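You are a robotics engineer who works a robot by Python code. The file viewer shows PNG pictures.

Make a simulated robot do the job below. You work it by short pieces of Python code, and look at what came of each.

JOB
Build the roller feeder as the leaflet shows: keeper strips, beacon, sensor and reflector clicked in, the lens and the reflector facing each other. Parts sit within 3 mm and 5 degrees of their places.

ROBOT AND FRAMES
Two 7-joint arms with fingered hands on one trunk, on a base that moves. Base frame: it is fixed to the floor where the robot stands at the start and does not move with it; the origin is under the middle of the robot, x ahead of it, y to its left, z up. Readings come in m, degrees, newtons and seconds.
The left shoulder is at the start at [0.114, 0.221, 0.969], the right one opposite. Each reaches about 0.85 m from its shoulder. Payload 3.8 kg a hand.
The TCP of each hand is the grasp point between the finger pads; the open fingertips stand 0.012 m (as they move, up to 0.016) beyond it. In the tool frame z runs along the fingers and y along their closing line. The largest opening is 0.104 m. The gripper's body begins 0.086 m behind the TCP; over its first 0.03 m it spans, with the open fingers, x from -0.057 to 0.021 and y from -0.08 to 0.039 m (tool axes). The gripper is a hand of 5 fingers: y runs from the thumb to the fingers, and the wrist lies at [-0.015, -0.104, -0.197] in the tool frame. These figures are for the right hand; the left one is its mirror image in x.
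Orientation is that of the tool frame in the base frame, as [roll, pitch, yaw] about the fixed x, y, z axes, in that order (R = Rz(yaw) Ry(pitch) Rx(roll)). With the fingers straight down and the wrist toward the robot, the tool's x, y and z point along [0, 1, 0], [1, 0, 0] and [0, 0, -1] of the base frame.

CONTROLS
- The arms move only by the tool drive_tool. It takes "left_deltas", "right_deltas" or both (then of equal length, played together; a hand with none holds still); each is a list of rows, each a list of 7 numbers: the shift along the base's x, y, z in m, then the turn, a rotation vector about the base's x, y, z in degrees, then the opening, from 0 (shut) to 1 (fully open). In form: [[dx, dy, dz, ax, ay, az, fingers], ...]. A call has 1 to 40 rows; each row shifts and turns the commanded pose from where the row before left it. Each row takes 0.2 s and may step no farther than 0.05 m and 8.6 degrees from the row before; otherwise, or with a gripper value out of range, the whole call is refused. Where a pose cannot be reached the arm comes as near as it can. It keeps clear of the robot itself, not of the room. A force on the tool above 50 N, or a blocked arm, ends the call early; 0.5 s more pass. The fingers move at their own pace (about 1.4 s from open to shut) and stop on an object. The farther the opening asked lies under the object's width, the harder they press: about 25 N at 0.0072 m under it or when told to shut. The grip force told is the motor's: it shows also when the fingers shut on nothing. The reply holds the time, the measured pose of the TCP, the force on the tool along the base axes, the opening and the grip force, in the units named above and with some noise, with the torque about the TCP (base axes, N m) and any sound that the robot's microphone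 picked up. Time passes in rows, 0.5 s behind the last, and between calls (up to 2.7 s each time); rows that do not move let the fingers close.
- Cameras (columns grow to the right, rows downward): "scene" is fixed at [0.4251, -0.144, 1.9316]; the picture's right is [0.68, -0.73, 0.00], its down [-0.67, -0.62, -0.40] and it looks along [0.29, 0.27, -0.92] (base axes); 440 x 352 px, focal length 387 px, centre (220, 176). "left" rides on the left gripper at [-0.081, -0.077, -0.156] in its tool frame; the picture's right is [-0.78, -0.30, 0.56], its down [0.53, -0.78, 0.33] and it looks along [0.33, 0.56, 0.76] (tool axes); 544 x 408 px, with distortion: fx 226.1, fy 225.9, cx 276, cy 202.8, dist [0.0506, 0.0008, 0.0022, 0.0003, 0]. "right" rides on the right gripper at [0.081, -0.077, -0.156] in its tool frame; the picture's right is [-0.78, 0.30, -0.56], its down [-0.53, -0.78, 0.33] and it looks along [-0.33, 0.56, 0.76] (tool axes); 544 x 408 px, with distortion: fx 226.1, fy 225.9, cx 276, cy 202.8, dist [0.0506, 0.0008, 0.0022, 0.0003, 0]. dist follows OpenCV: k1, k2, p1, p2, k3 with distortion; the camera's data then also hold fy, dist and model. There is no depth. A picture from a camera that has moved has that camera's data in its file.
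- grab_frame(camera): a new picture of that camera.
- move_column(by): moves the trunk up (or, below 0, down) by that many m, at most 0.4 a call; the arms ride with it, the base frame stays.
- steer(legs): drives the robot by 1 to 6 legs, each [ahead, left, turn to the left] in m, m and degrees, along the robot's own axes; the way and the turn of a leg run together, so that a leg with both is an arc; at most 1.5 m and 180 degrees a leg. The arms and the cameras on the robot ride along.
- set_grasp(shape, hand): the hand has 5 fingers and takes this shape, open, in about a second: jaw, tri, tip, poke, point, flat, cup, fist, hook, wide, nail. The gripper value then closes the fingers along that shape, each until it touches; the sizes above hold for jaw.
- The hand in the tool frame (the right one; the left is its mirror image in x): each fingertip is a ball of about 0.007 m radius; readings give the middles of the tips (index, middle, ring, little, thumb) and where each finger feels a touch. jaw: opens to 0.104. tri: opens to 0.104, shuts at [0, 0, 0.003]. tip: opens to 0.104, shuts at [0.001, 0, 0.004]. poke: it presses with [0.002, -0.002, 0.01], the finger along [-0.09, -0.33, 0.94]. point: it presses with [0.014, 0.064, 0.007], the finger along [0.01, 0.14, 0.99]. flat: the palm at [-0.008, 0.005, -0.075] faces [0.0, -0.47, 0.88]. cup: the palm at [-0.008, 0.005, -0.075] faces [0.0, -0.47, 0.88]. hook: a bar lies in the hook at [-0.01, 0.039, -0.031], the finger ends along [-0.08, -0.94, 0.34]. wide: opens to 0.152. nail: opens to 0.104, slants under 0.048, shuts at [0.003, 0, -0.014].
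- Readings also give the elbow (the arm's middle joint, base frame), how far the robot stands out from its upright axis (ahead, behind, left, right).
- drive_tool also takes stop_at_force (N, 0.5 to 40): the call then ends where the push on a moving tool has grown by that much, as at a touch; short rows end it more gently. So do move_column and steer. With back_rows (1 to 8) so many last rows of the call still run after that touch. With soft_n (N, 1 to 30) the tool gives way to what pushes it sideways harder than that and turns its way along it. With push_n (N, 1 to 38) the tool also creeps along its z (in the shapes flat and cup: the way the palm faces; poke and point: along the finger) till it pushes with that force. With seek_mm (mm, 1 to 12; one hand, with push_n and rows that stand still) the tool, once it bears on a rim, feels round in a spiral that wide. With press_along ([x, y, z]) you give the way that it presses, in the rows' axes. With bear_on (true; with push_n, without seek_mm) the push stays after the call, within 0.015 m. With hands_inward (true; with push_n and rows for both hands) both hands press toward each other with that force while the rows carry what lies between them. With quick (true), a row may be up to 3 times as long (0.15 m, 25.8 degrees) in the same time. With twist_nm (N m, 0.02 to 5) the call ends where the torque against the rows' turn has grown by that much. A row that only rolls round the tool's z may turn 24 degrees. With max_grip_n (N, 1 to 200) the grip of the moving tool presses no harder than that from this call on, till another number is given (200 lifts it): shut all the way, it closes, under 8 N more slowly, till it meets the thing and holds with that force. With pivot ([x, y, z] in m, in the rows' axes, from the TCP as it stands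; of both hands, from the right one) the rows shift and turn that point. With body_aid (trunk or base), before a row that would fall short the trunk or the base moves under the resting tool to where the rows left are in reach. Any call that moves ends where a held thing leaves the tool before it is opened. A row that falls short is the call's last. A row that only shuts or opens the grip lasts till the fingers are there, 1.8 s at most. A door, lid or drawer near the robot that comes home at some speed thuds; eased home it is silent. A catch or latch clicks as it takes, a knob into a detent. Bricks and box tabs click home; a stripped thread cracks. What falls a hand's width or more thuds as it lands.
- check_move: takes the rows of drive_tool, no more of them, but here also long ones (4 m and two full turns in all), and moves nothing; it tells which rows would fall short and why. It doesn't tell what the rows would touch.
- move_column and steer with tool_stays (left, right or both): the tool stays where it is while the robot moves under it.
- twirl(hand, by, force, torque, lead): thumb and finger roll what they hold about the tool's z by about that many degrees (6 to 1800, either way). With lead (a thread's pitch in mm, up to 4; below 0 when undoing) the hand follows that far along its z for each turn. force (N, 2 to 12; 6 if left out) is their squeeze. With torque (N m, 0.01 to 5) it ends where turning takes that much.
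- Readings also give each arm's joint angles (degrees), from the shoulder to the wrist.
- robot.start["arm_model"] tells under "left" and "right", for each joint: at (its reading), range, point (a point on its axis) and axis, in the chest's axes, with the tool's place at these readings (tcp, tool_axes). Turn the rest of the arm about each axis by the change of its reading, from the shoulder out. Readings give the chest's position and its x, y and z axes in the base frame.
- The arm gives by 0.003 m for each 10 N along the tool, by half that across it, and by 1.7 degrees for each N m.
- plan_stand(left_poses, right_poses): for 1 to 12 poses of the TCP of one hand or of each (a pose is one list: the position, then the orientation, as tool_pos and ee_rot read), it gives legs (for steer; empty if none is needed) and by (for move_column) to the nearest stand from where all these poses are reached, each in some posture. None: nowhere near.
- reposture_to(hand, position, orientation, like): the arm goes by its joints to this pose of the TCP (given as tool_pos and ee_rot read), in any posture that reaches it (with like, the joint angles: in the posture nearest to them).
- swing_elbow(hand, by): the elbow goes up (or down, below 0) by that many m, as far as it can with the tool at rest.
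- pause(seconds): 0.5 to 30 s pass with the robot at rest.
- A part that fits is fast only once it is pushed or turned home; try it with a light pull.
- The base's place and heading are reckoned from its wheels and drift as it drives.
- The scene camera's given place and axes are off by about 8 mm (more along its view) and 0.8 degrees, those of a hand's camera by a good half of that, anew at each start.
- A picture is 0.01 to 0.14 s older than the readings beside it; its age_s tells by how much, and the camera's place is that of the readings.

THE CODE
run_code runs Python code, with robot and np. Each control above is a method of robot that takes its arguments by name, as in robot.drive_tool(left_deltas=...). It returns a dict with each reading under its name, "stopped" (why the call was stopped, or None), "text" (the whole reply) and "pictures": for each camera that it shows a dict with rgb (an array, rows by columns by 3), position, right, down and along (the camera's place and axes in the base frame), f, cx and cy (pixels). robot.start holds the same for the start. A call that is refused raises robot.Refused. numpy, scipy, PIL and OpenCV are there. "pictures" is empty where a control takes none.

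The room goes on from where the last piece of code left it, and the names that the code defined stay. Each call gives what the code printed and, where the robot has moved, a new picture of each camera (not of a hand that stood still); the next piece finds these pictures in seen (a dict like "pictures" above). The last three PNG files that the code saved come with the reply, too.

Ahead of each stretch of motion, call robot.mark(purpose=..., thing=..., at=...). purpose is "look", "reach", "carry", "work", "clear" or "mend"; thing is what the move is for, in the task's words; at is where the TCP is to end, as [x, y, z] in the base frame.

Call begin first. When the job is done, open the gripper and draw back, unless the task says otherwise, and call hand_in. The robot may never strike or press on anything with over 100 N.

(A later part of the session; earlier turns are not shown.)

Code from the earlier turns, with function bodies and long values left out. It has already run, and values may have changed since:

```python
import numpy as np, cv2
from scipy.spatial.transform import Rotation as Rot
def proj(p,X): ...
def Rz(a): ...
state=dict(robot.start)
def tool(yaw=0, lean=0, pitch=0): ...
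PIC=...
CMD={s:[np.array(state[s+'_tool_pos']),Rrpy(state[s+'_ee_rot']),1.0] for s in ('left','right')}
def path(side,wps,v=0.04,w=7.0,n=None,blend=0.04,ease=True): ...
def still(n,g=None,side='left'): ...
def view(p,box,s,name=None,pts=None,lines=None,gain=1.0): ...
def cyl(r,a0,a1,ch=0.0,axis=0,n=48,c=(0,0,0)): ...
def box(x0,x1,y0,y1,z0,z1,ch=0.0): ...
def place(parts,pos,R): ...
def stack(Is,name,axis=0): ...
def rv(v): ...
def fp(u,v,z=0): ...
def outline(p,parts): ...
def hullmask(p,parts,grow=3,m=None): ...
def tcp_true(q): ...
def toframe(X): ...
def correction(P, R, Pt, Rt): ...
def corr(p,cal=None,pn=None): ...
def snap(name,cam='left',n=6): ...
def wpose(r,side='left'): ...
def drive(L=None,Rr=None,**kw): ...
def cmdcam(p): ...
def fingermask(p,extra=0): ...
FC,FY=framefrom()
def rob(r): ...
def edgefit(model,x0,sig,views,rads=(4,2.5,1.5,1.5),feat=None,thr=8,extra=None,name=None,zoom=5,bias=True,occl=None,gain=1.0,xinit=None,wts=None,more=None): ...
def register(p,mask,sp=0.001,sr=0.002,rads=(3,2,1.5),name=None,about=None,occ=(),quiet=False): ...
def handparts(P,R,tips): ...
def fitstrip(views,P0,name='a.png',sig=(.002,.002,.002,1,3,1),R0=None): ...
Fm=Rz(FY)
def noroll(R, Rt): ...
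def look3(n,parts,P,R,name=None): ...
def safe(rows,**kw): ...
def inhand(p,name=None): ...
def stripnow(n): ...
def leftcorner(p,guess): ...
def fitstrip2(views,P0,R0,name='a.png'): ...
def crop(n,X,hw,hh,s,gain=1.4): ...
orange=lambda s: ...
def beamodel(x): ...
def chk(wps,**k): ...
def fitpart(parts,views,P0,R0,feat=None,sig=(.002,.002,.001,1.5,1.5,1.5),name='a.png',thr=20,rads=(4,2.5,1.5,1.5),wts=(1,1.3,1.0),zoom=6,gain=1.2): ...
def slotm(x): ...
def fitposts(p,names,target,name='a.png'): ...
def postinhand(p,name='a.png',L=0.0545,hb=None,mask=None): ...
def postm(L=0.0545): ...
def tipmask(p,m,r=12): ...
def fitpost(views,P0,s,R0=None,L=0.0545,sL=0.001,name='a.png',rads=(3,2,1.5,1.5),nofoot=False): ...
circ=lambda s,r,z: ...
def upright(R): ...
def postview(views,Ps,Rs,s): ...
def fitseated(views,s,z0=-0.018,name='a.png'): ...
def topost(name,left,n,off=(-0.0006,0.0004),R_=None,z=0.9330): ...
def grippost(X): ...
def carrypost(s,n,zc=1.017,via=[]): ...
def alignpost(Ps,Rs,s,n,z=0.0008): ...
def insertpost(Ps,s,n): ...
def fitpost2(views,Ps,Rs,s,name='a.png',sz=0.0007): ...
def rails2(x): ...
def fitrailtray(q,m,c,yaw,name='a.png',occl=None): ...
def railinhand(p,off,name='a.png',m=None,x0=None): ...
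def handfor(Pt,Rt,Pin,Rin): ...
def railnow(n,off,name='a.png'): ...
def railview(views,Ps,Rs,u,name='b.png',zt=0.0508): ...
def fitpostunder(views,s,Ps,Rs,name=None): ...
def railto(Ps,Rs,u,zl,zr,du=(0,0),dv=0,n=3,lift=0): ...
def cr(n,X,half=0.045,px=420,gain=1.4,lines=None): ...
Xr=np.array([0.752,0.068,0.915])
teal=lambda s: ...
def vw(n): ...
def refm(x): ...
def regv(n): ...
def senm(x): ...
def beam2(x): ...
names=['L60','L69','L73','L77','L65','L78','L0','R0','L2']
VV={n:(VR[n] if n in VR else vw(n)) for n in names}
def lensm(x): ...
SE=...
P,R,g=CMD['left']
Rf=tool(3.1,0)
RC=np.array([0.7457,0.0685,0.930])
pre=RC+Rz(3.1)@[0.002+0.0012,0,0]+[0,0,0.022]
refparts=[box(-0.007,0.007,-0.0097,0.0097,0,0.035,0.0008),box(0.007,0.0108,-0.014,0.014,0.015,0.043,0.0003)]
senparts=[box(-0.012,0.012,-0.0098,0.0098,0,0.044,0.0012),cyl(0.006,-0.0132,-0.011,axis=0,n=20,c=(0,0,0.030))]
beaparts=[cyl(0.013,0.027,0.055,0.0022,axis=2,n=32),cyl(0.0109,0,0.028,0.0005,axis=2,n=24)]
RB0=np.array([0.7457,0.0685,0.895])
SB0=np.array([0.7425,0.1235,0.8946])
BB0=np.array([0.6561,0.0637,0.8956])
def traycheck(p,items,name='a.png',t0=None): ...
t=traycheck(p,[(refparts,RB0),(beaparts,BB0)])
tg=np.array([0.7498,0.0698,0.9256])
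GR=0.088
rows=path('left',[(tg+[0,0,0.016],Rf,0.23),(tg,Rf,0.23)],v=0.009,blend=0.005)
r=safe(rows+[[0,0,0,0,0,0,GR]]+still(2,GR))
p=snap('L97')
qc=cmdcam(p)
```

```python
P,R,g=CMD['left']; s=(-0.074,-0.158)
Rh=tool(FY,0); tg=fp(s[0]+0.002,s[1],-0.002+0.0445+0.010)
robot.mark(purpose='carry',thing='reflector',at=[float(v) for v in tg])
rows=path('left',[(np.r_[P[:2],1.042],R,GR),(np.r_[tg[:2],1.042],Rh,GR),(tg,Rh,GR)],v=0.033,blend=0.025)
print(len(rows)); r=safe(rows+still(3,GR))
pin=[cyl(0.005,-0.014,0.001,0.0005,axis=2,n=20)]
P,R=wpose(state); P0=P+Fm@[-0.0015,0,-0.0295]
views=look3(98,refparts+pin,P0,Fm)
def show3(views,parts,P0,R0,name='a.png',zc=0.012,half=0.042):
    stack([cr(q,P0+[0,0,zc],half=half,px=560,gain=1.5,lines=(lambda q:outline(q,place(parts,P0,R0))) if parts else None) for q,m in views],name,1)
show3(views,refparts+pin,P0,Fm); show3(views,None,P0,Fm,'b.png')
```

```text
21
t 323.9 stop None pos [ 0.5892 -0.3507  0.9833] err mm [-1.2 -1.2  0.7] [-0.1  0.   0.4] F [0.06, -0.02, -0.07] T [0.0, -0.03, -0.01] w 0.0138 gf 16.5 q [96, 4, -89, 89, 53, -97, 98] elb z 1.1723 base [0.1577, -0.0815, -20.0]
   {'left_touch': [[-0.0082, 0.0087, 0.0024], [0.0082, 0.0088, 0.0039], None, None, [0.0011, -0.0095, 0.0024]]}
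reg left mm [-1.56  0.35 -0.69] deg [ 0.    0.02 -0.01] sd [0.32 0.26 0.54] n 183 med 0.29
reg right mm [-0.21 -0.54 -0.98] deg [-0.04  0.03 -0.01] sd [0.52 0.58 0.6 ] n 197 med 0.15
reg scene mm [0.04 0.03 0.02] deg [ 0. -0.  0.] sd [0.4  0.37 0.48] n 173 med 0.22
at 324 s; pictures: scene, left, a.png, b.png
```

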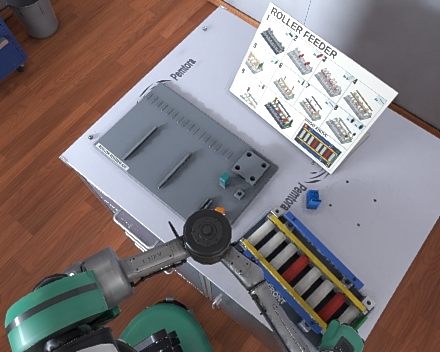

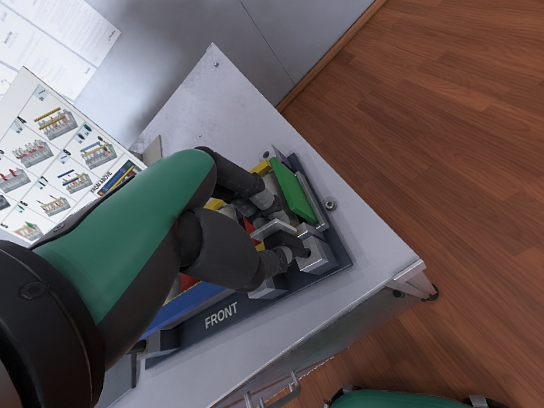

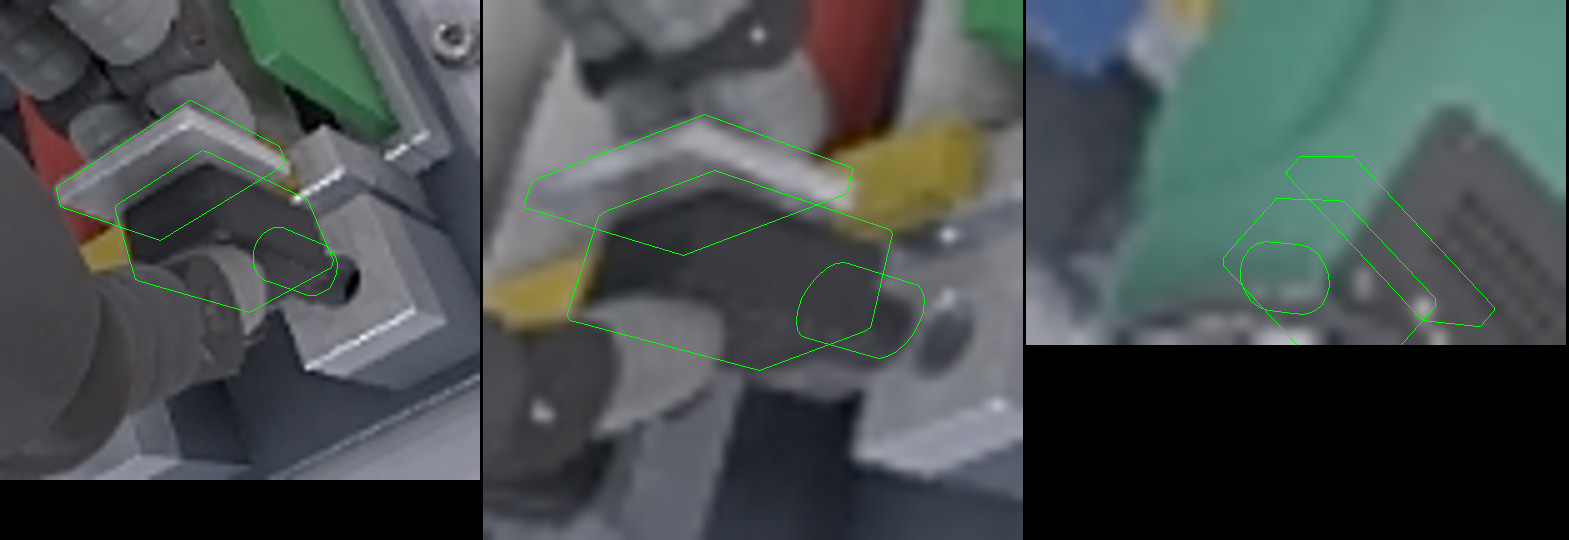

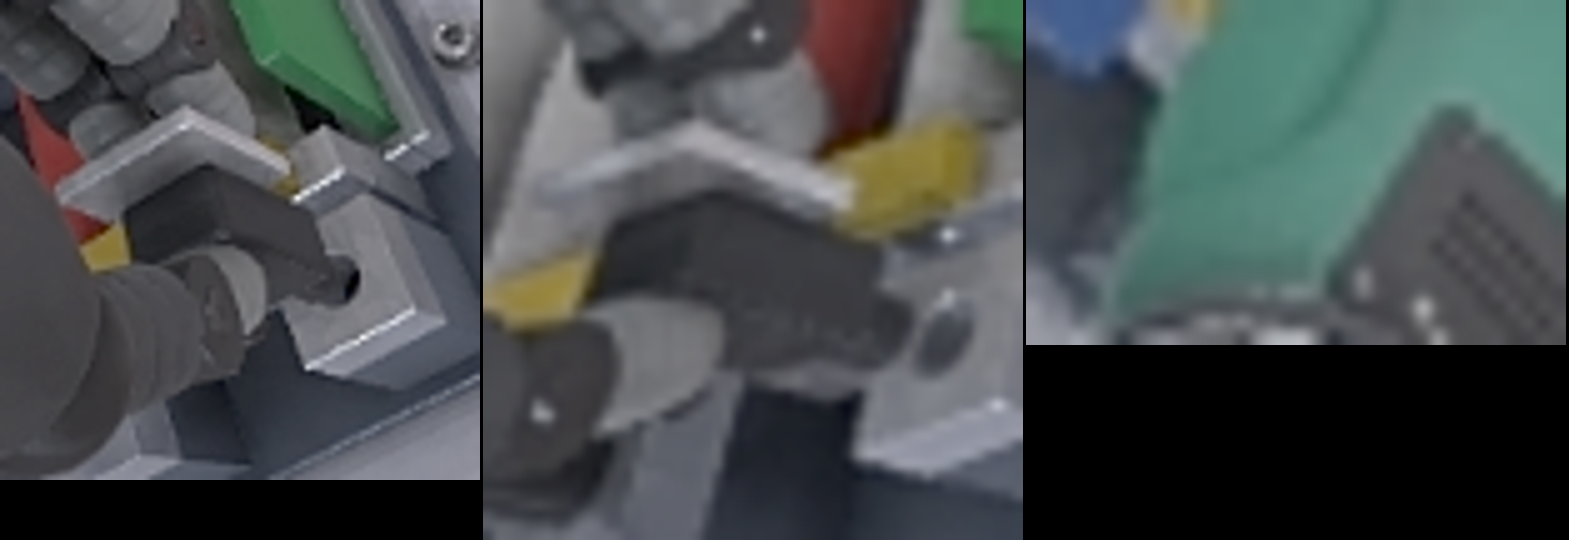

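```python
def refshape(d): # black: thickness, width, height ; plate x0,x1,width,z0,z1 ; pin length, radius
    return [box(-d[0]/2,d[0]/2,-d[1]/2,d[1]/2,0,d[2],0.0008),box(d[3],d[4],-d[5]/2,d[5]/2,d[6],d[7],0.0003),cyl(d[9],-d[8],0.001,0.0005,axis=2,n=20)]
D0=np.array([0.0135,0.0195,0.034,0.007,0.0108,0.028,0.015,0.043,0.013,0.0048])
# shape from the tray views first
vs=[VV[n] for n in names]+[(dict(cmdcam(PIC['L96']),**{'position':cmdcam(PIC['L96'])['position']}),None)][:0]
f=lambda x:place(refshape(np.r_[x[3:11],0.013,0.0048])[:2],np.r_[x[:2],0.8955],Rz(x[2]))
x,sd,info=edgefit(f,np.r_[0.7457,0.0685,3.1,D0[:8]],[.001,.001,0.3,.002,.002,.002,.002,.001,.001,.002,.002],vs,rads=(2.5,2,1.5,1.2),thr=12,occl=senm(SE),extra=None,name=None)
print(x[:3],(x[3:]*1000).round(2),(sd[3:]*1000).round(2),info)
D1=np.r_[x[3:11],0.013,0.0048]
stack([cr(VV[n][0],Xr,half=0.035,px=560,lines=lambda q:outline(q,f(x))) for n in ['L65','L77','L78']],'a.png',1)
stack([cr(VV[n][0],Xr,half=0.035,px=560) for n in ['L65','L77','L78']],'b.png',1)
```

```text
[0.7458 0.0684 3.3117] [14.07 19.07 34.59  6.58 10.51 28.12 14.69 44.72] [0.19 0.11 0.12 0.12 0.11 0.14 0.2  0.1 ] {'n': [77, 81, 95, 146, 107, 120, 48, 40, 47], 'med': [0.19, 0.35, 0.14, 0.18, 0.13, 0.15, 0.13, 0.22, 0.18], 'bias': -0.19}
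at 324 s; pictures: a.png, b.png
```

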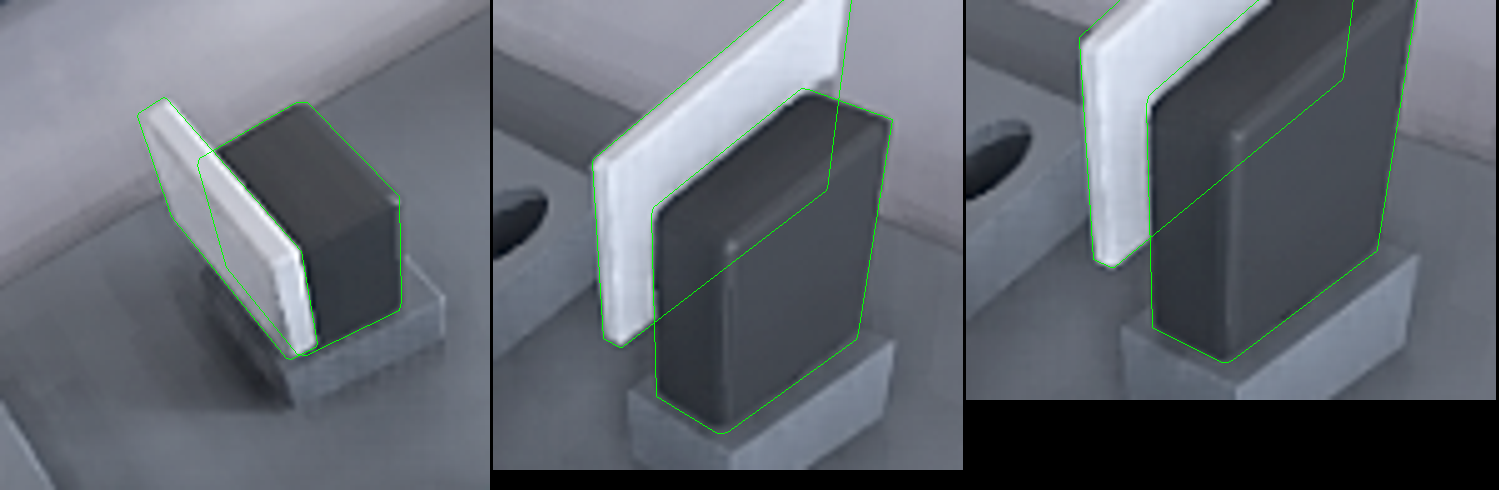

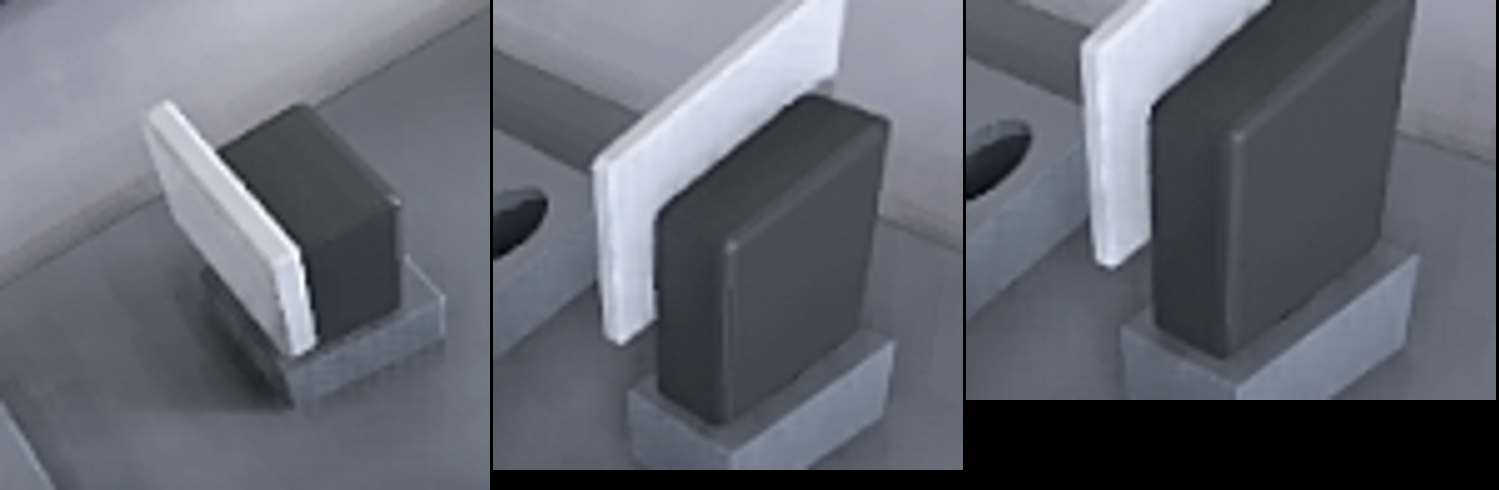

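```python
D1=np.array([0.0138,0.0193,0.0343,0.0068,0.0106,0.0281,0.0147,0.0446,0.013,0.0048])
def fitpeg(shape,views,P0,R0,s,pl=0.013,spl=0.002,sz=0.001,rads=(3,2,1.5,1.2),name='a.png',feat=None,thr=10,maskhole=True,wts=(1,1.2,0.8),srot=(3,3,3),use=(0,1,2),extra=None):
    qL=views[0][0]; m=tipmask(qL,views[0][1]); vv=[(qL,m),views[1],views[2]]
    if maskhole: vv=[(q,hullmask(q,[cyl(0.0053,-0.0022,-0.0018,axis=2,n=24)+fp(*s,0)],1,m)) for q,m in vv]
    f=lambda x:place(shape(x[6]),P0+Fm@x[:3],R0@rv(x[3:6]))
    x,sd,info=edgefit(f,[0,0,0,0,0,0,pl],[.002,.002,sz,*srot,spl],[vv[i] for i in use],rads=rads,thr=thr,name=name,zoom=10,gain=1.5,wts=[wts[i] for i in use],feat=feat,extra=extra)
    P,R=P0+Fm@x[:3],R0@rv(x[3:6])
    print('base',(toframe(P)*1000).round(2),'rot',Rot.from_matrix(Fm.T@R).as_rotvec(degrees=True).round(2),'pin',round(x[6]*1000,2),'sd',(sd[:3]*1000).round(2),sd[3:6].round(2),round(sd[6]*1000,2),info)
    print('  pin tip',(toframe(P-R[:,2]*x[6])*1000).round(2),'tcp',(toframe(tcp_true(qL)[0])*1000).round(2)); return P,R,x[6]
refs=lambda pl:refshape(np.r_[D1[:8],pl,0.0048])
Ps,Rs,pl=fitpeg(refs,views,P0+Fm@[-0.001,0,0],Fm,s)
Ps,Rs,pl=fitpeg(refs,views,Ps,Rs,s,pl=pl,rads=(1.5,1.2))
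show3(views[:2],refs(pl),Ps,Rs,'b.png',zc=0.005,half=0.03)
```

```text
base [ -76.04 -158.84   23.07] rot [-0.74  2.32 -2.75] pin 12.88 sd [0.25 0.3  0.42] [0.58 0.44 0.61] 0.73 {'n': [64, 39], 'med': [0.11, 0.18], 'bias': -0.12}
  pin tip [ -76.57 -158.99   10.2 ] tcp [ -73.15 -159.42   52.2 ]
base [ -76.   -158.78   22.86] rot [-0.92  2.48 -2.9 ] pin 12.72 sd [0.26 0.3  0.43] [0.58 0.44 0.62] 0.72 {'n': [64, 38], 'med': [0.1, 0.15], 'bias': -0.12}
  pin tip [ -76.56 -158.97   10.16] tcp [ -73.15 -159.42   52.2 ]
at 324 s; pictures: a.png, b.png
```

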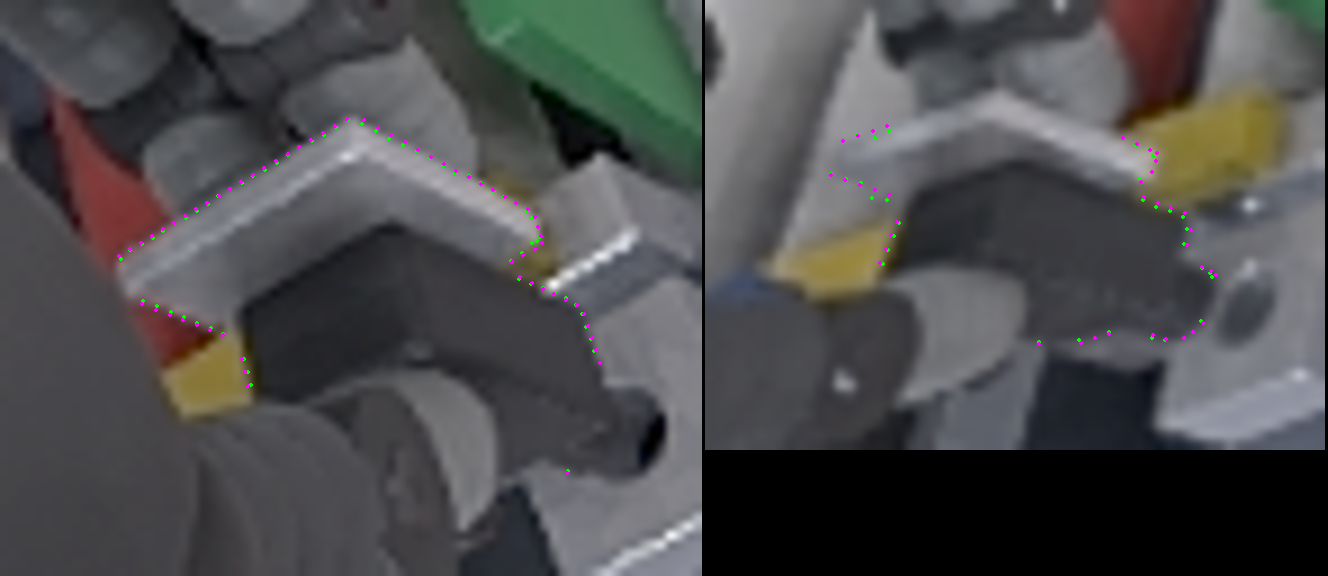

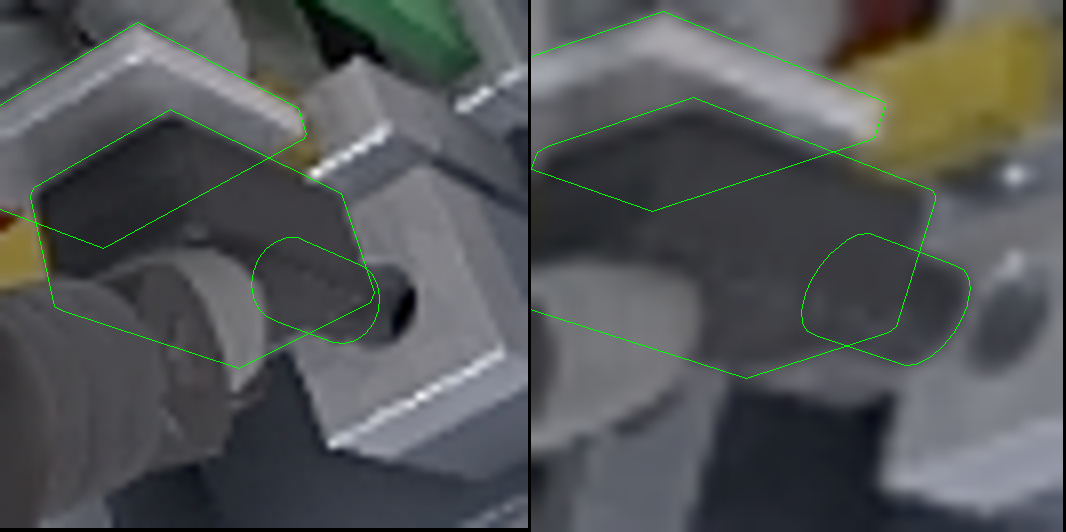

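```python
def alignpeg(Ps,Rs,s,pl,thing,z=0.0008,Rt=None,n=4):
    Rt=Fm if Rt is None else Rt
    Pt=fp(*s,z+pl); Ph,Rh=correction(Ps,Rs,Pt,Rt)
    robot.mark(purpose='carry',thing=thing,at=[float(v) for v in Ph])
    r=safe(path('left',[(Ph,Rh,CMD['left'][2])],n=n)+still(2)); return Pt,Rt
Pt,Rt=alignpeg(Ps,Rs,s,pl,'reflector')
views=look3(99,refs(pl),Pt,Rt)
Ps,Rs,_=fitpeg(refs,views,Pt,Rt,s,pl=pl,spl=0.0002)
Ps,Rs,_=fitpeg(refs,views,Ps,Rs,s,pl=pl,spl=0.0002,rads=(1.5,1.2))
stack([cr(q,Ps+[0,0,-0.008],half=0.02,px=500,gain=1.6,lines=ln) for q,m in views[:2] for ln in (None,lambda q:outline(q,place(refs(pl),Ps,Rs))+[(proj(q,circ(s,0.0053,-0.002)),(255,0,255))])][:4],'b.png',1)
```

```text
t 325.3 stop None pos [ 0.5904 -0.3505  0.9736] err mm [-0.7 -1.4  0.2] [0.1 0.2 0.3] F [0.05, -0.05, -0.31] T [0.0, 0.0, -0.02] w 0.014 gf 16.1 q [95, 2, -90, 88, 50, -99, 101] elb z 1.1707 base [0.1576, -0.0815, -20.0]
   {'left_touch': [[-0.0085, 0.0093, 0.003], [0.0097, 0.0089, 0.0042], None, None, [0.0011, -0.0092, 0.0039]]}
reg left mm [ 0.42 -0.13  0.14] deg [-0.   -0.   -0.01] sd [0.41 0.34 0.53] n 167 med 0.3
reg right mm [-0.41 -0.56 -0.94] deg [-0.04  0.04 -0.  ] sd [0.55 0.6  0.61] n 168 med 0.16
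reg scene mm [0.04 0.03 0.02] deg [ 0. -0.  0.] sd [0.4  0.37 0.48] n 172 med 0.22
base [ -73.73 -158.15   13.32] rot [ 0.34 -0.41  1.74] pin 12.72 sd [0.33 0.34 0.45] [0.55 0.53 0.64] 0.2 {'n': [62, 30], 'med': [0.08, 0.13], 'bias': -0.09}
  pin tip [ -73.64 -158.08    0.6 ] tcp [ -73.52 -159.83   43.97]
base [ -73.7  -158.11   13.26] rot [ 0.37 -0.41  1.85] pin 12.72 sd [0.32 0.34 0.45] [0.54 0.52 0.64] 0.2 {'n': [62, 31], 'med': [0.09, 0.12], 'bias': -0.08}
  pin tip [ -73.61 -158.03    0.54] tcp [ -73.52 -159.83   43.97]
at 325 s; pictures: scene, left, a.png, b.png
```

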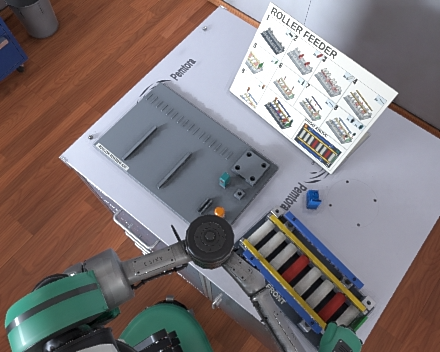

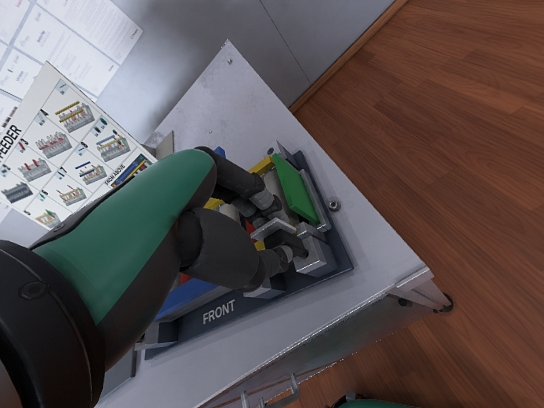

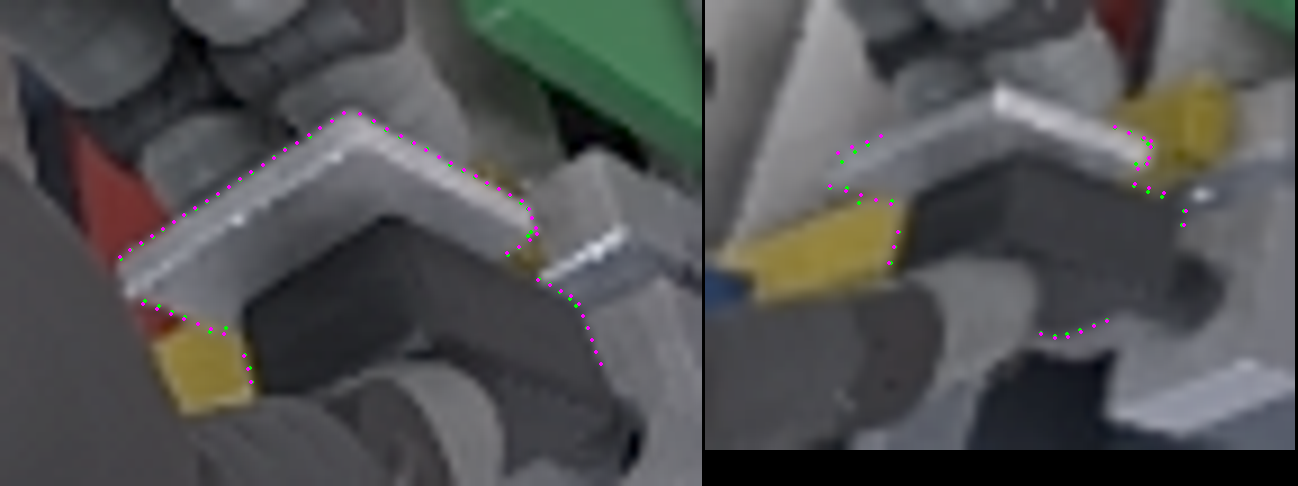

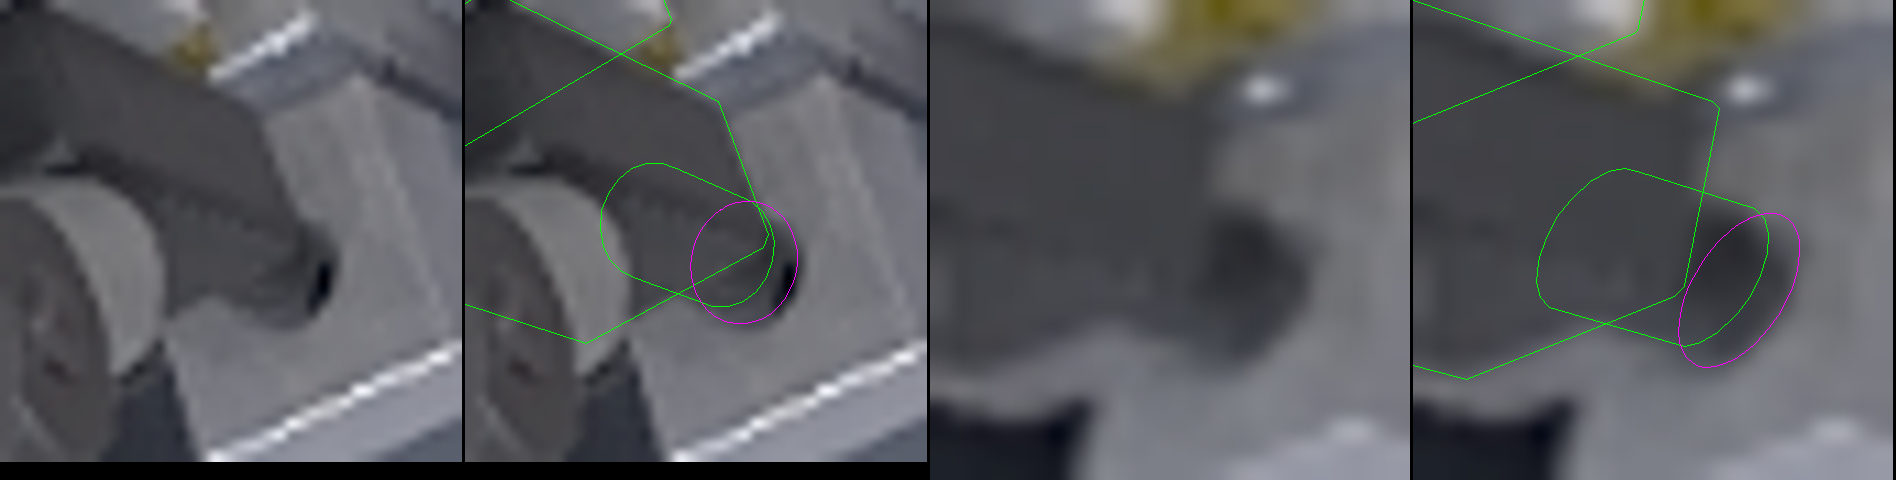

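```python
def lowerpeg(Ps,Rs,s,pl,thing,Rt=None,depth=0.0125):
    Rt=Fm if Rt is None else Rt; g=CMD['left'][2]
    Pt=fp(*s,toframe(Ps)[2]-0.001); Ph,Rh=correction(Ps,Rs,Pt,Rt)
    robot.mark(purpose='carry',thing=thing,at=[float(v) for v in Ph+[0,0,0.001-depth]])
    k=int(round((depth-0.004)/0.002))
    rows=path('left',[(Ph,Rh,g)],n=1)+[[0,0,-0.0015,0,0,0,g]]*2+[[0,0,-(depth-0.004)/k,0,0,0,g]]*k+still(2)
    z0=wpose(state)[0][2]; r=safe(rows,stop_at_force=4); z1=wpose(r)[0][2]
    if r['stopped']: CMD['left'][0]=np.r_[CMD['left'][0][:2],z1]
    zb=toframe(Ps)[2]+z1-z0; print('base z about',round(zb*1000,1)); return fp(*s,zb)
P0=lowerpeg(Ps,Rs,s,pl,'reflector',Rt=Fm@rv([0.2,-0.2,0.4]))
views=look3(100,refs(pl),P0,Fm)
nopin=lambda shape:(lambda pl:shape(pl)[:-1])
Ps,Rs,_=fitpeg(nopin(refs),views,P0,Fm,s,pl=pl,spl=0.0002,maskhole=False)
Ps,Rs,_=fitpeg(nopin(refs),views,Ps,Rs,s,pl=pl,spl=0.0002,rads=(1.5,1.2),maskhole=False)
```

```text
t 327.3 stop None pos [ 0.5908 -0.3498  0.962 ] err mm [-0.2 -0.8  1.1] [-0.2  0.3  0.4] F [-0.01, 0.41, -0.04] T [-0.03, 0.03, -0.01] w 0.0139 gf 16.0 q [94, 3, -91, 89, 49, -97, 100] elb z 1.1648 base [0.1577, -0.0815, -20.0]
   {'left_touch': [[-0.008, 0.0087, 0.0031], [0.0097, 0.0076, 0.0025], None, None, [-0.0017, -0.0086, 0.0028]]}
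base z about 1.7
reg left mm [ 0.44 -0.36  0.62] deg [-0.   -0.01 -0.  ] sd [0.47 0.34 0.54] n 108 med 0.2
reg right mm [-0.45 -0.54 -0.91] deg [-0.04  0.04 -0.  ] sd [0.57 0.6  0.62] n 142 med 0.14
reg scene mm [0.04 0.03 0.02] deg [ 0. -0.  0.] sd [0.4  0.37 0.48] n 174 med 0.22
base [ -74.36 -158.13    1.24] rot [ 0.81 -0.77  4.96] pin 12.72 sd [0.32 0.34 0.45] [0.56 0.5  0.7 ] 0.2 {'n': [67, 37], 'med': [0.09, 0.21], 'bias': -0.06}
  pin tip [ -74.2  -157.94  -11.47] tcp [ -73.63 -159.06   31.48]
base [ -74.35 -158.07    1.18] rot [ 0.94 -0.72  5.35] pin 12.72 sd [0.31 0.34 0.45] [0.55 0.51 0.69] 0.2 {'n': [67, 38], 'med': [0.08, 0.23], 'bias': -0.07}
  pin tip [ -74.2  -157.85  -11.53] tcp [ -73.63 -159.06   31.48]
at 327 s; pictures: scene, left, a.png
```

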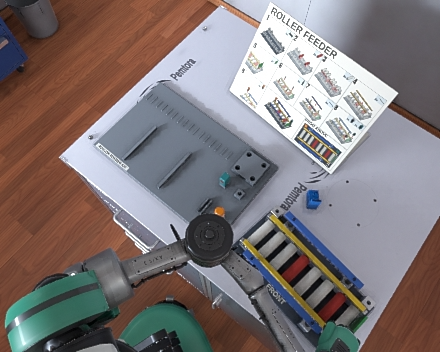

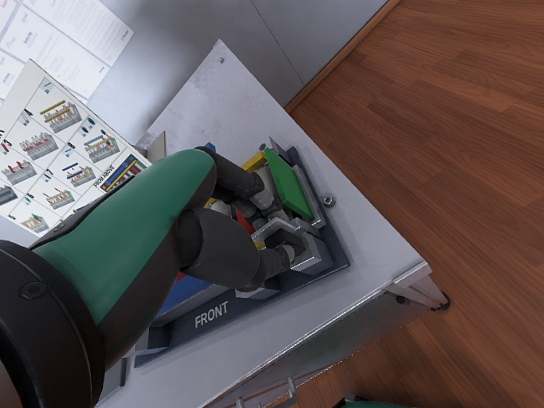

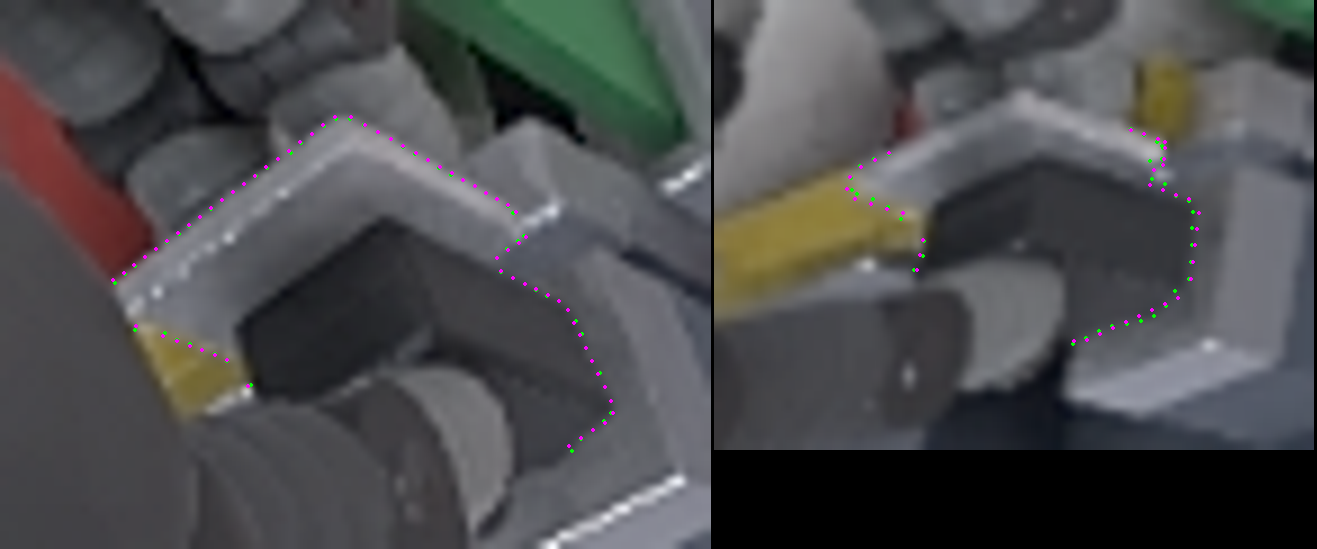

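```python
def touchpeg(Ps,Rs,s,thing,yaw=0,zt=-0.0025):
    g=CMD['left'][2]; Pt=np.r_[Ps[:2]*0.5+fp(*s)[:2]*0.5,Ps[2]]; Ph,Rh=correction(Ps,Rs,Pt,Fm@Rz(yaw)@rv(np.r_[Rot.from_matrix(Fm.T@Rs).as_rotvec(degrees=True)[:2]*0.5,0]))
    dz=zt-toframe(Ps)[2]
    robot.mark(purpose='carry',thing=thing,at=[float(v) for v in Ph+[0,0,dz]])
    rows=path('left',[(Ph,Rh,g)],n=2,ease=False)+[[0,0,dz/3,0,0,0,g]]*3+still(2)
    z0=wpose(state)[0][2]; r=safe(rows); z1=wpose(r)[0][2]
    return fp(*s,max(-0.002,toframe(Ps)[2]+z1-z0))
P0=touchpeg(Ps,Rs,s,'reflector',yaw=1.2)
def pegnow(shape,n,P0,R0,s,feat=None):
    views=look3(n,shape(pl),P0,R0)
    Ps,Rs,_=fitpeg(nopin(shape),views,P0,R0,s,pl=pl,spl=0.0002,maskhole=False,feat=feat)
    Ps,Rs,_=fitpeg(nopin(shape),views,Ps,Rs,s,pl=pl,spl=0.0002,rads=(1.5,1.2),maskhole=False,feat=feat); return Ps,Rs,views
Ps,Rs,views=pegnow(refs,101,P0,Fm@Rz(1),s)
```

```text
t 328.8 stop None pos [ 0.5912 -0.3505  0.9586] err mm [-0.2 -1.6  1.4] [-0.1  0.2  0.4] F [0.12, 0.12, 2.8] T [0.01, 0.02, 0.0] w 0.014 gf 16.2 q [94, 4, -91, 90, 49, -94, 97] elb z 1.1636 base [0.1576, -0.0815, -20.0]
   {'left_touch': [[-0.0077, 0.0091, 0.0018], [0.0091, 0.0087, 0.0033], None, None, [0.0004, -0.0089, 0.003]]}
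reg left mm [-0.59 -0.72 -0.37] deg [ 0.    0.   -0.02] sd [0.46 0.39 0.47] n 122 med 0.29
reg right mm [-0.46 -0.54 -0.9 ] deg [-0.04  0.04 -0.  ] sd [0.58 0.61 0.62] n 136 med 0.16
reg scene mm [0.04 0.03 0.02] deg [ 0. -0.  0.] sd [0.4  0.37 0.48] n 173 med 0.22
base [ -73.17 -158.12   -1.38] rot [ 1.06 -0.06  0.22] pin 12.72 sd [0.35 0.33 0.46] [0.56 0.52 0.71] 0.2 {'n': [66, 29], 'med': [0.09, 0.14], 'bias': -0.03}
  pin tip [ -73.16 -157.88  -14.09] tcp [ -72.07 -159.51   28.39]
base [ -73.21 -158.16   -1.26] rot [ 1.08 -0.13  0.13] pin 12.72 sd [0.35 0.32 0.46] [0.54 0.51 0.7 ] 0.2 {'n': [67, 29], 'med': [0.09, 0.14], 'bias': -0.03}
  pin tip [ -73.18 -157.92  -13.97] tcp [ -72.07 -159.51   28.39]
at 329 s; pictures: scene, left, a.png
```

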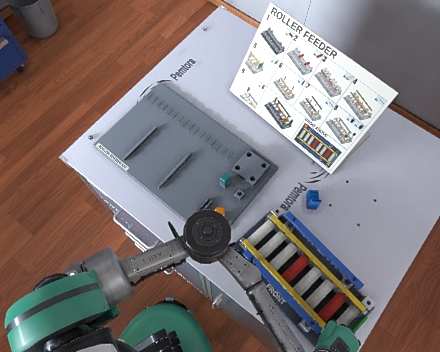

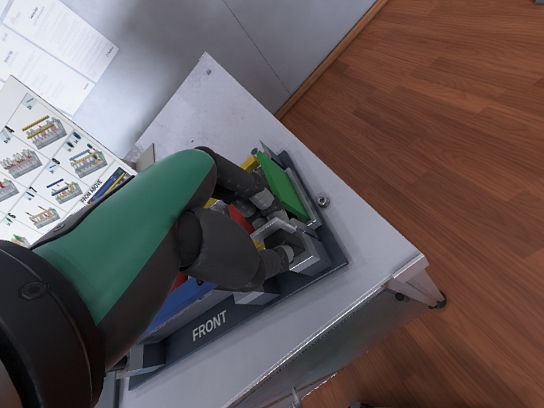

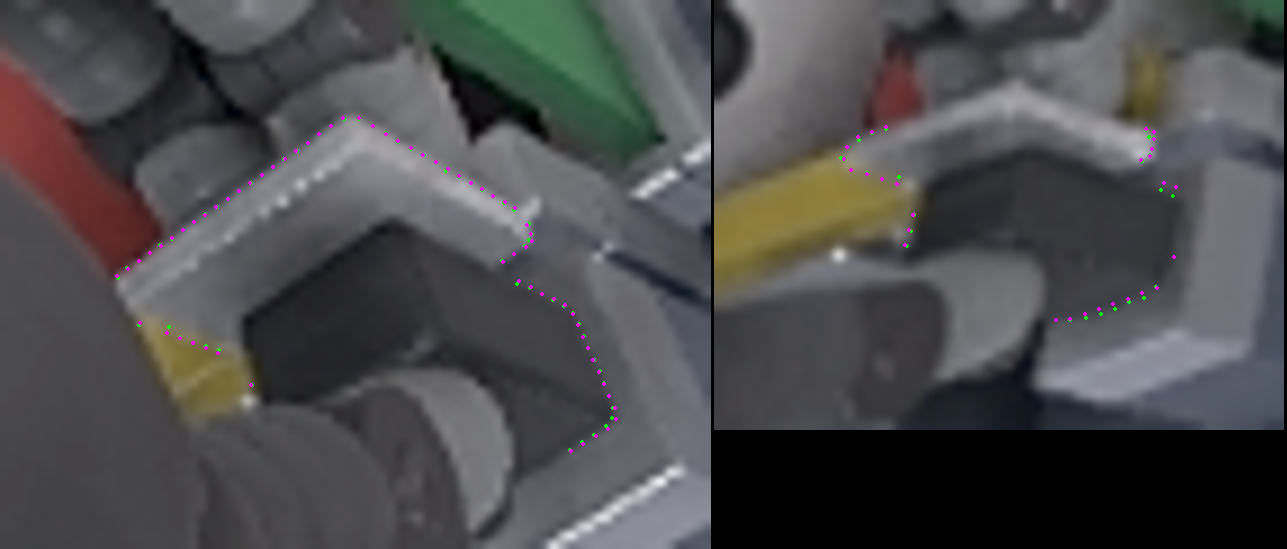

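```python
P,R,g=CMD['left']
robot.mark(purpose='work',thing='reflector',at=[float(P[0]),float(P[1]),float(P[2])])
r=drive([[0,0,-0.0013,0,0,0,g]]*5+still(2),stop_at_force=16)
Ps,Rs,views=pegnow(refs,102,fp(*s,-0.002),Fm,s)
```

```text
t 330.4 stop None pos [ 0.5914 -0.35    0.9571] err mm [ 0.  -1.1  6.4] [-0.3  0.1  0.5] F [-0.12, 1.18, 12.06] T [0.01, 0.0, 0.05] w 0.0139 gf 17.0 q [93, 4, -91, 91, 48, -94, 98] elb z 1.1565 base [0.1577, -0.0815, -20.0]
   {'left_touch': [[-0.009, 0.009, 0.0028], [0.0093, 0.0089, 0.0026], None, None, [-0.0009, -0.0088, 0.0029]], 'heard': 'snap'}
reg left mm [-0.84 -0.49 -0.42] deg [0. 0. 0.] sd [0.5  0.37 0.46] n 108 med 0.31
reg right mm [-0.3  -0.09 -0.15] deg [-0.01  0.01  0.  ] sd [0.58 0.61 0.62] n 141 med 0.15
reg scene mm [0.04 0.03 0.02] deg [ 0. -0.  0.] sd [0.4  0.37 0.48] n 172 med 0.22
base [ -73.39 -157.53   -2.65] rot [ 0.4  -0.5  -0.54] pin 12.72 sd [0.33 0.3  0.51] [0.52 0.5  0.73] 0.2 {'n': [67, 25], 'med': [0.08, 0.18], 'bias': -0.07}
  pin tip [ -73.27 -157.44  -15.37] tcp [ -72.75 -158.88   26.64]
base [ -73.25 -157.42   -2.9 ] rot [ 0.38 -0.46 -0.49] pin 12.72 sd [0.35 0.3  0.51] [0.52 0.52 0.73] 0.2 {'n': [66, 25], 'med': [0.09, 0.18], 'bias': -0.05}
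  pin tip [ -73.15 -157.34  -15.62] tcp [ -72.75 -158.88   26.64]
at 330 s; pictures: scene, a.png
```

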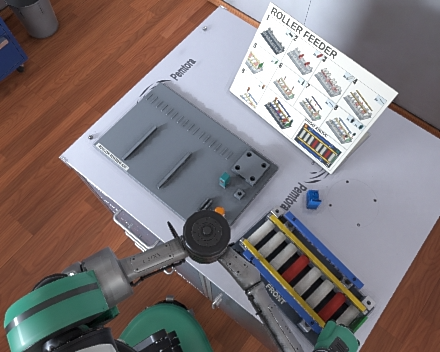

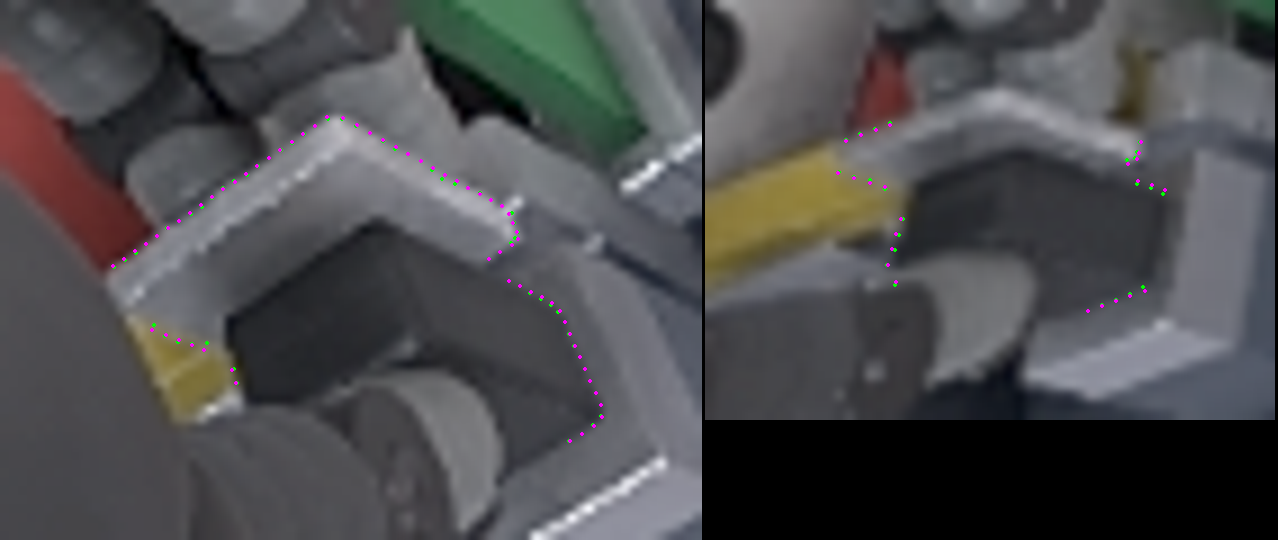

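```python
P,R,g=CMD['left']
robot.mark(purpose='work',thing='reflector',at=[float(P[0]),float(P[1]),0.9595])
r=drive([[0,0,0.0026,0,0,0,g]]*3+[[0,0,0.0015,0,0,0,g]]*2+still(3))
Ps,Rs,views=pegnow(refs,103,fp(*s,-0.002),Fm,s)
```

```text
t 332.1 stop None pos [ 0.5915 -0.3508  0.9624] err mm [ 0.1 -1.9  0.9] [-0.   0.2  0.5] F [-0.03, -0.08, -0.15] T [-0.01, -0.01, 0.02] w 0.0136 gf 15.6 q [94, 4, -91, 91, 49, -95, 97] elb z 1.1643 base [0.1577, -0.0815, -20.0]
   {'left_touch': [[-0.008, 0.0085, 0.003], [0.0096, 0.009, 0.0033], None, None, [0.0019, -0.0088, 0.003]], 'heard': 'pop'}
reg left mm [-0.74  0.43 -0.13] deg [ 0. -0.  0.] sd [0.42 0.35 0.49] n 128 med 0.26
reg right mm [-0.27 -0.06 -0.26] deg [-0.01  0.01  0.01] sd [0.59 0.6  0.62] n 134 med 0.13
reg scene mm [0.04 0.03 0.02] deg [ 0. -0.  0.] sd [0.4  0.37 0.48] n 172 med 0.22
base [ -72.31 -156.22   -0.65] rot [ 4.47 -4.61 -2.78] pin 12.72 sd [0.42 0.35 0.71] [0.54 0.62 0.79] 0.2 {'n': [59, 23], 'med': [0.18, 0.39], 'bias': -0.05}
  pin tip [ -71.26 -155.26  -13.29] tcp [ -72.81 -159.49   32.3 ]
base [ -72.42 -156.41    0.38] rot [ 4.91 -5.45 -2.95] pin 12.72 sd [0.39 0.35 0.66] [0.55 0.56 0.81] 0.2 {'n': [58, 23], 'med': [0.13, 0.42], 'bias': -0.03}
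  pin tip [ -71.18 -155.35  -12.23] tcp [ -72.81 -159.49   32.3 ]
at 332 s; pictures: scene, left, a.png
```

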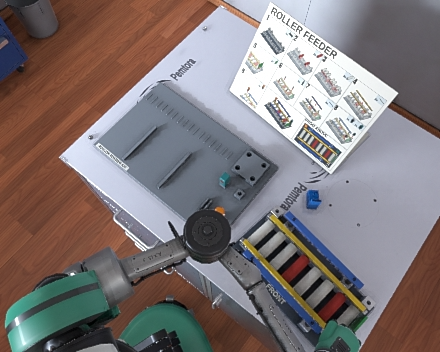

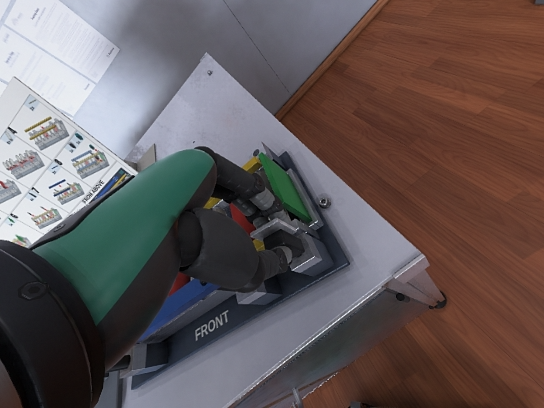

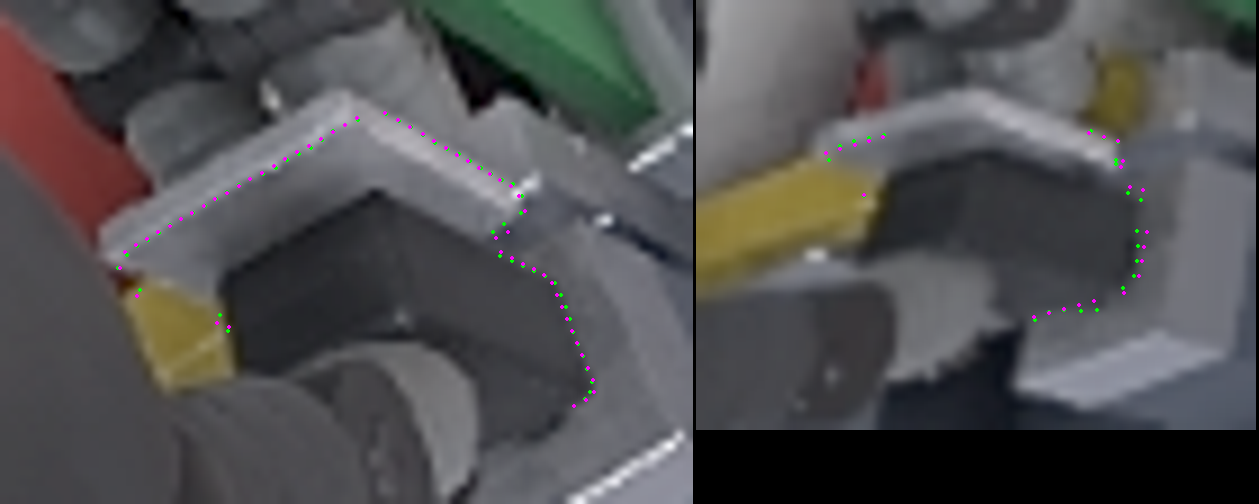

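```python
P,R,g=CMD['left']
robot.mark(purpose='mend',thing='reflector',at=[float(P[0]),float(P[1]),float(P[2]+0.012)])
r=drive([[0,0,0.003,0,0,0,g]]*4+still(2))
P0=fp(*s,-0.002+wpose(r)[0][2]-0.9589)
views=look3(104,refs(pl),P0,Fm)
Ps,Rs,_=fitpeg(refs,views,P0,Fm@Rz(-2),s,pl=pl,spl=0.0002,rads=(2,2,1.5,1.2))
Ps,Rs,_=fitpeg(refs,views,Ps,Rs,s,pl=pl,spl=0.0002,rads=(1.5,1.2))
def pegview(views,shape,Ps,Rs,s):
    stack([cr(q,Ps+[0,0,-0.008],half=0.02,px=420,gain=1.6,lines=ln) for q,m in views[:2] for ln in (None,lambda q:outline(q,place(shape(pl),Ps,Rs))+[(proj(q,circ(s,0.0053,-0.002)),(255,0,255))])][:4],'b.png',1)
pegview(views,refs,Ps,Rs,s)
```

```text
t 333.4 stop None pos [ 0.591  -0.3513  0.9749] err mm [-0.4 -2.4  1.4] [-0.   0.2  0.5] F [0.06, -0.55, -0.03] T [-0.02, 0.0, 0.01] w 0.0136 gf 15.4 q [95, 4, -90, 91, 50, -95, 97] elb z 1.1695 base [0.1576, -0.0815, -20.0]
   {'left_touch': [[-0.0074, 0.0086, 0.0033], [0.0078, 0.0088, 0.0027], None, None, [0.0015, -0.0085, 0.0033]]}
reg left mm [ 0.4  -0.76  0.44] deg [-0.   -0.01 -0.02] sd [0.41 0.34 0.51] n 152 med 0.24
reg right mm [-0.27 -0.14 -0.35] deg [-0.01  0.01  0.01] sd [0.56 0.6  0.61] n 173 med 0.17
reg scene mm [0.04 0.03 0.02] deg [ 0. -0.  0.] sd [0.4  0.37 0.48] n 173 med 0.23
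base [ -73.68 -157.58   13.86] rot [ 1.    0.06 -4.39] pin 12.72 sd [0.32 0.31 0.41] [0.54 0.51 0.6 ] 0.2 {'n': [63, 30], 'med': [0.1, 0.09], 'bias': -0.09}
  pin tip [ -73.68 -157.36    1.15] tcp [ -72.86 -159.27   44.01]
base [ -73.65 -157.53   13.81] rot [ 1.02  0.05 -4.51] pin 12.72 sd [0.32 0.31 0.42] [0.55 0.5  0.6 ] 0.2 {'n': [64, 30], 'med': [0.1, 0.1], 'bias': -0.08}
  pin tip [ -73.65 -157.3     1.09] tcp [ -72.86 -159.27   44.01]
at 333 s; pictures: scene, left, a.png, b.png
```

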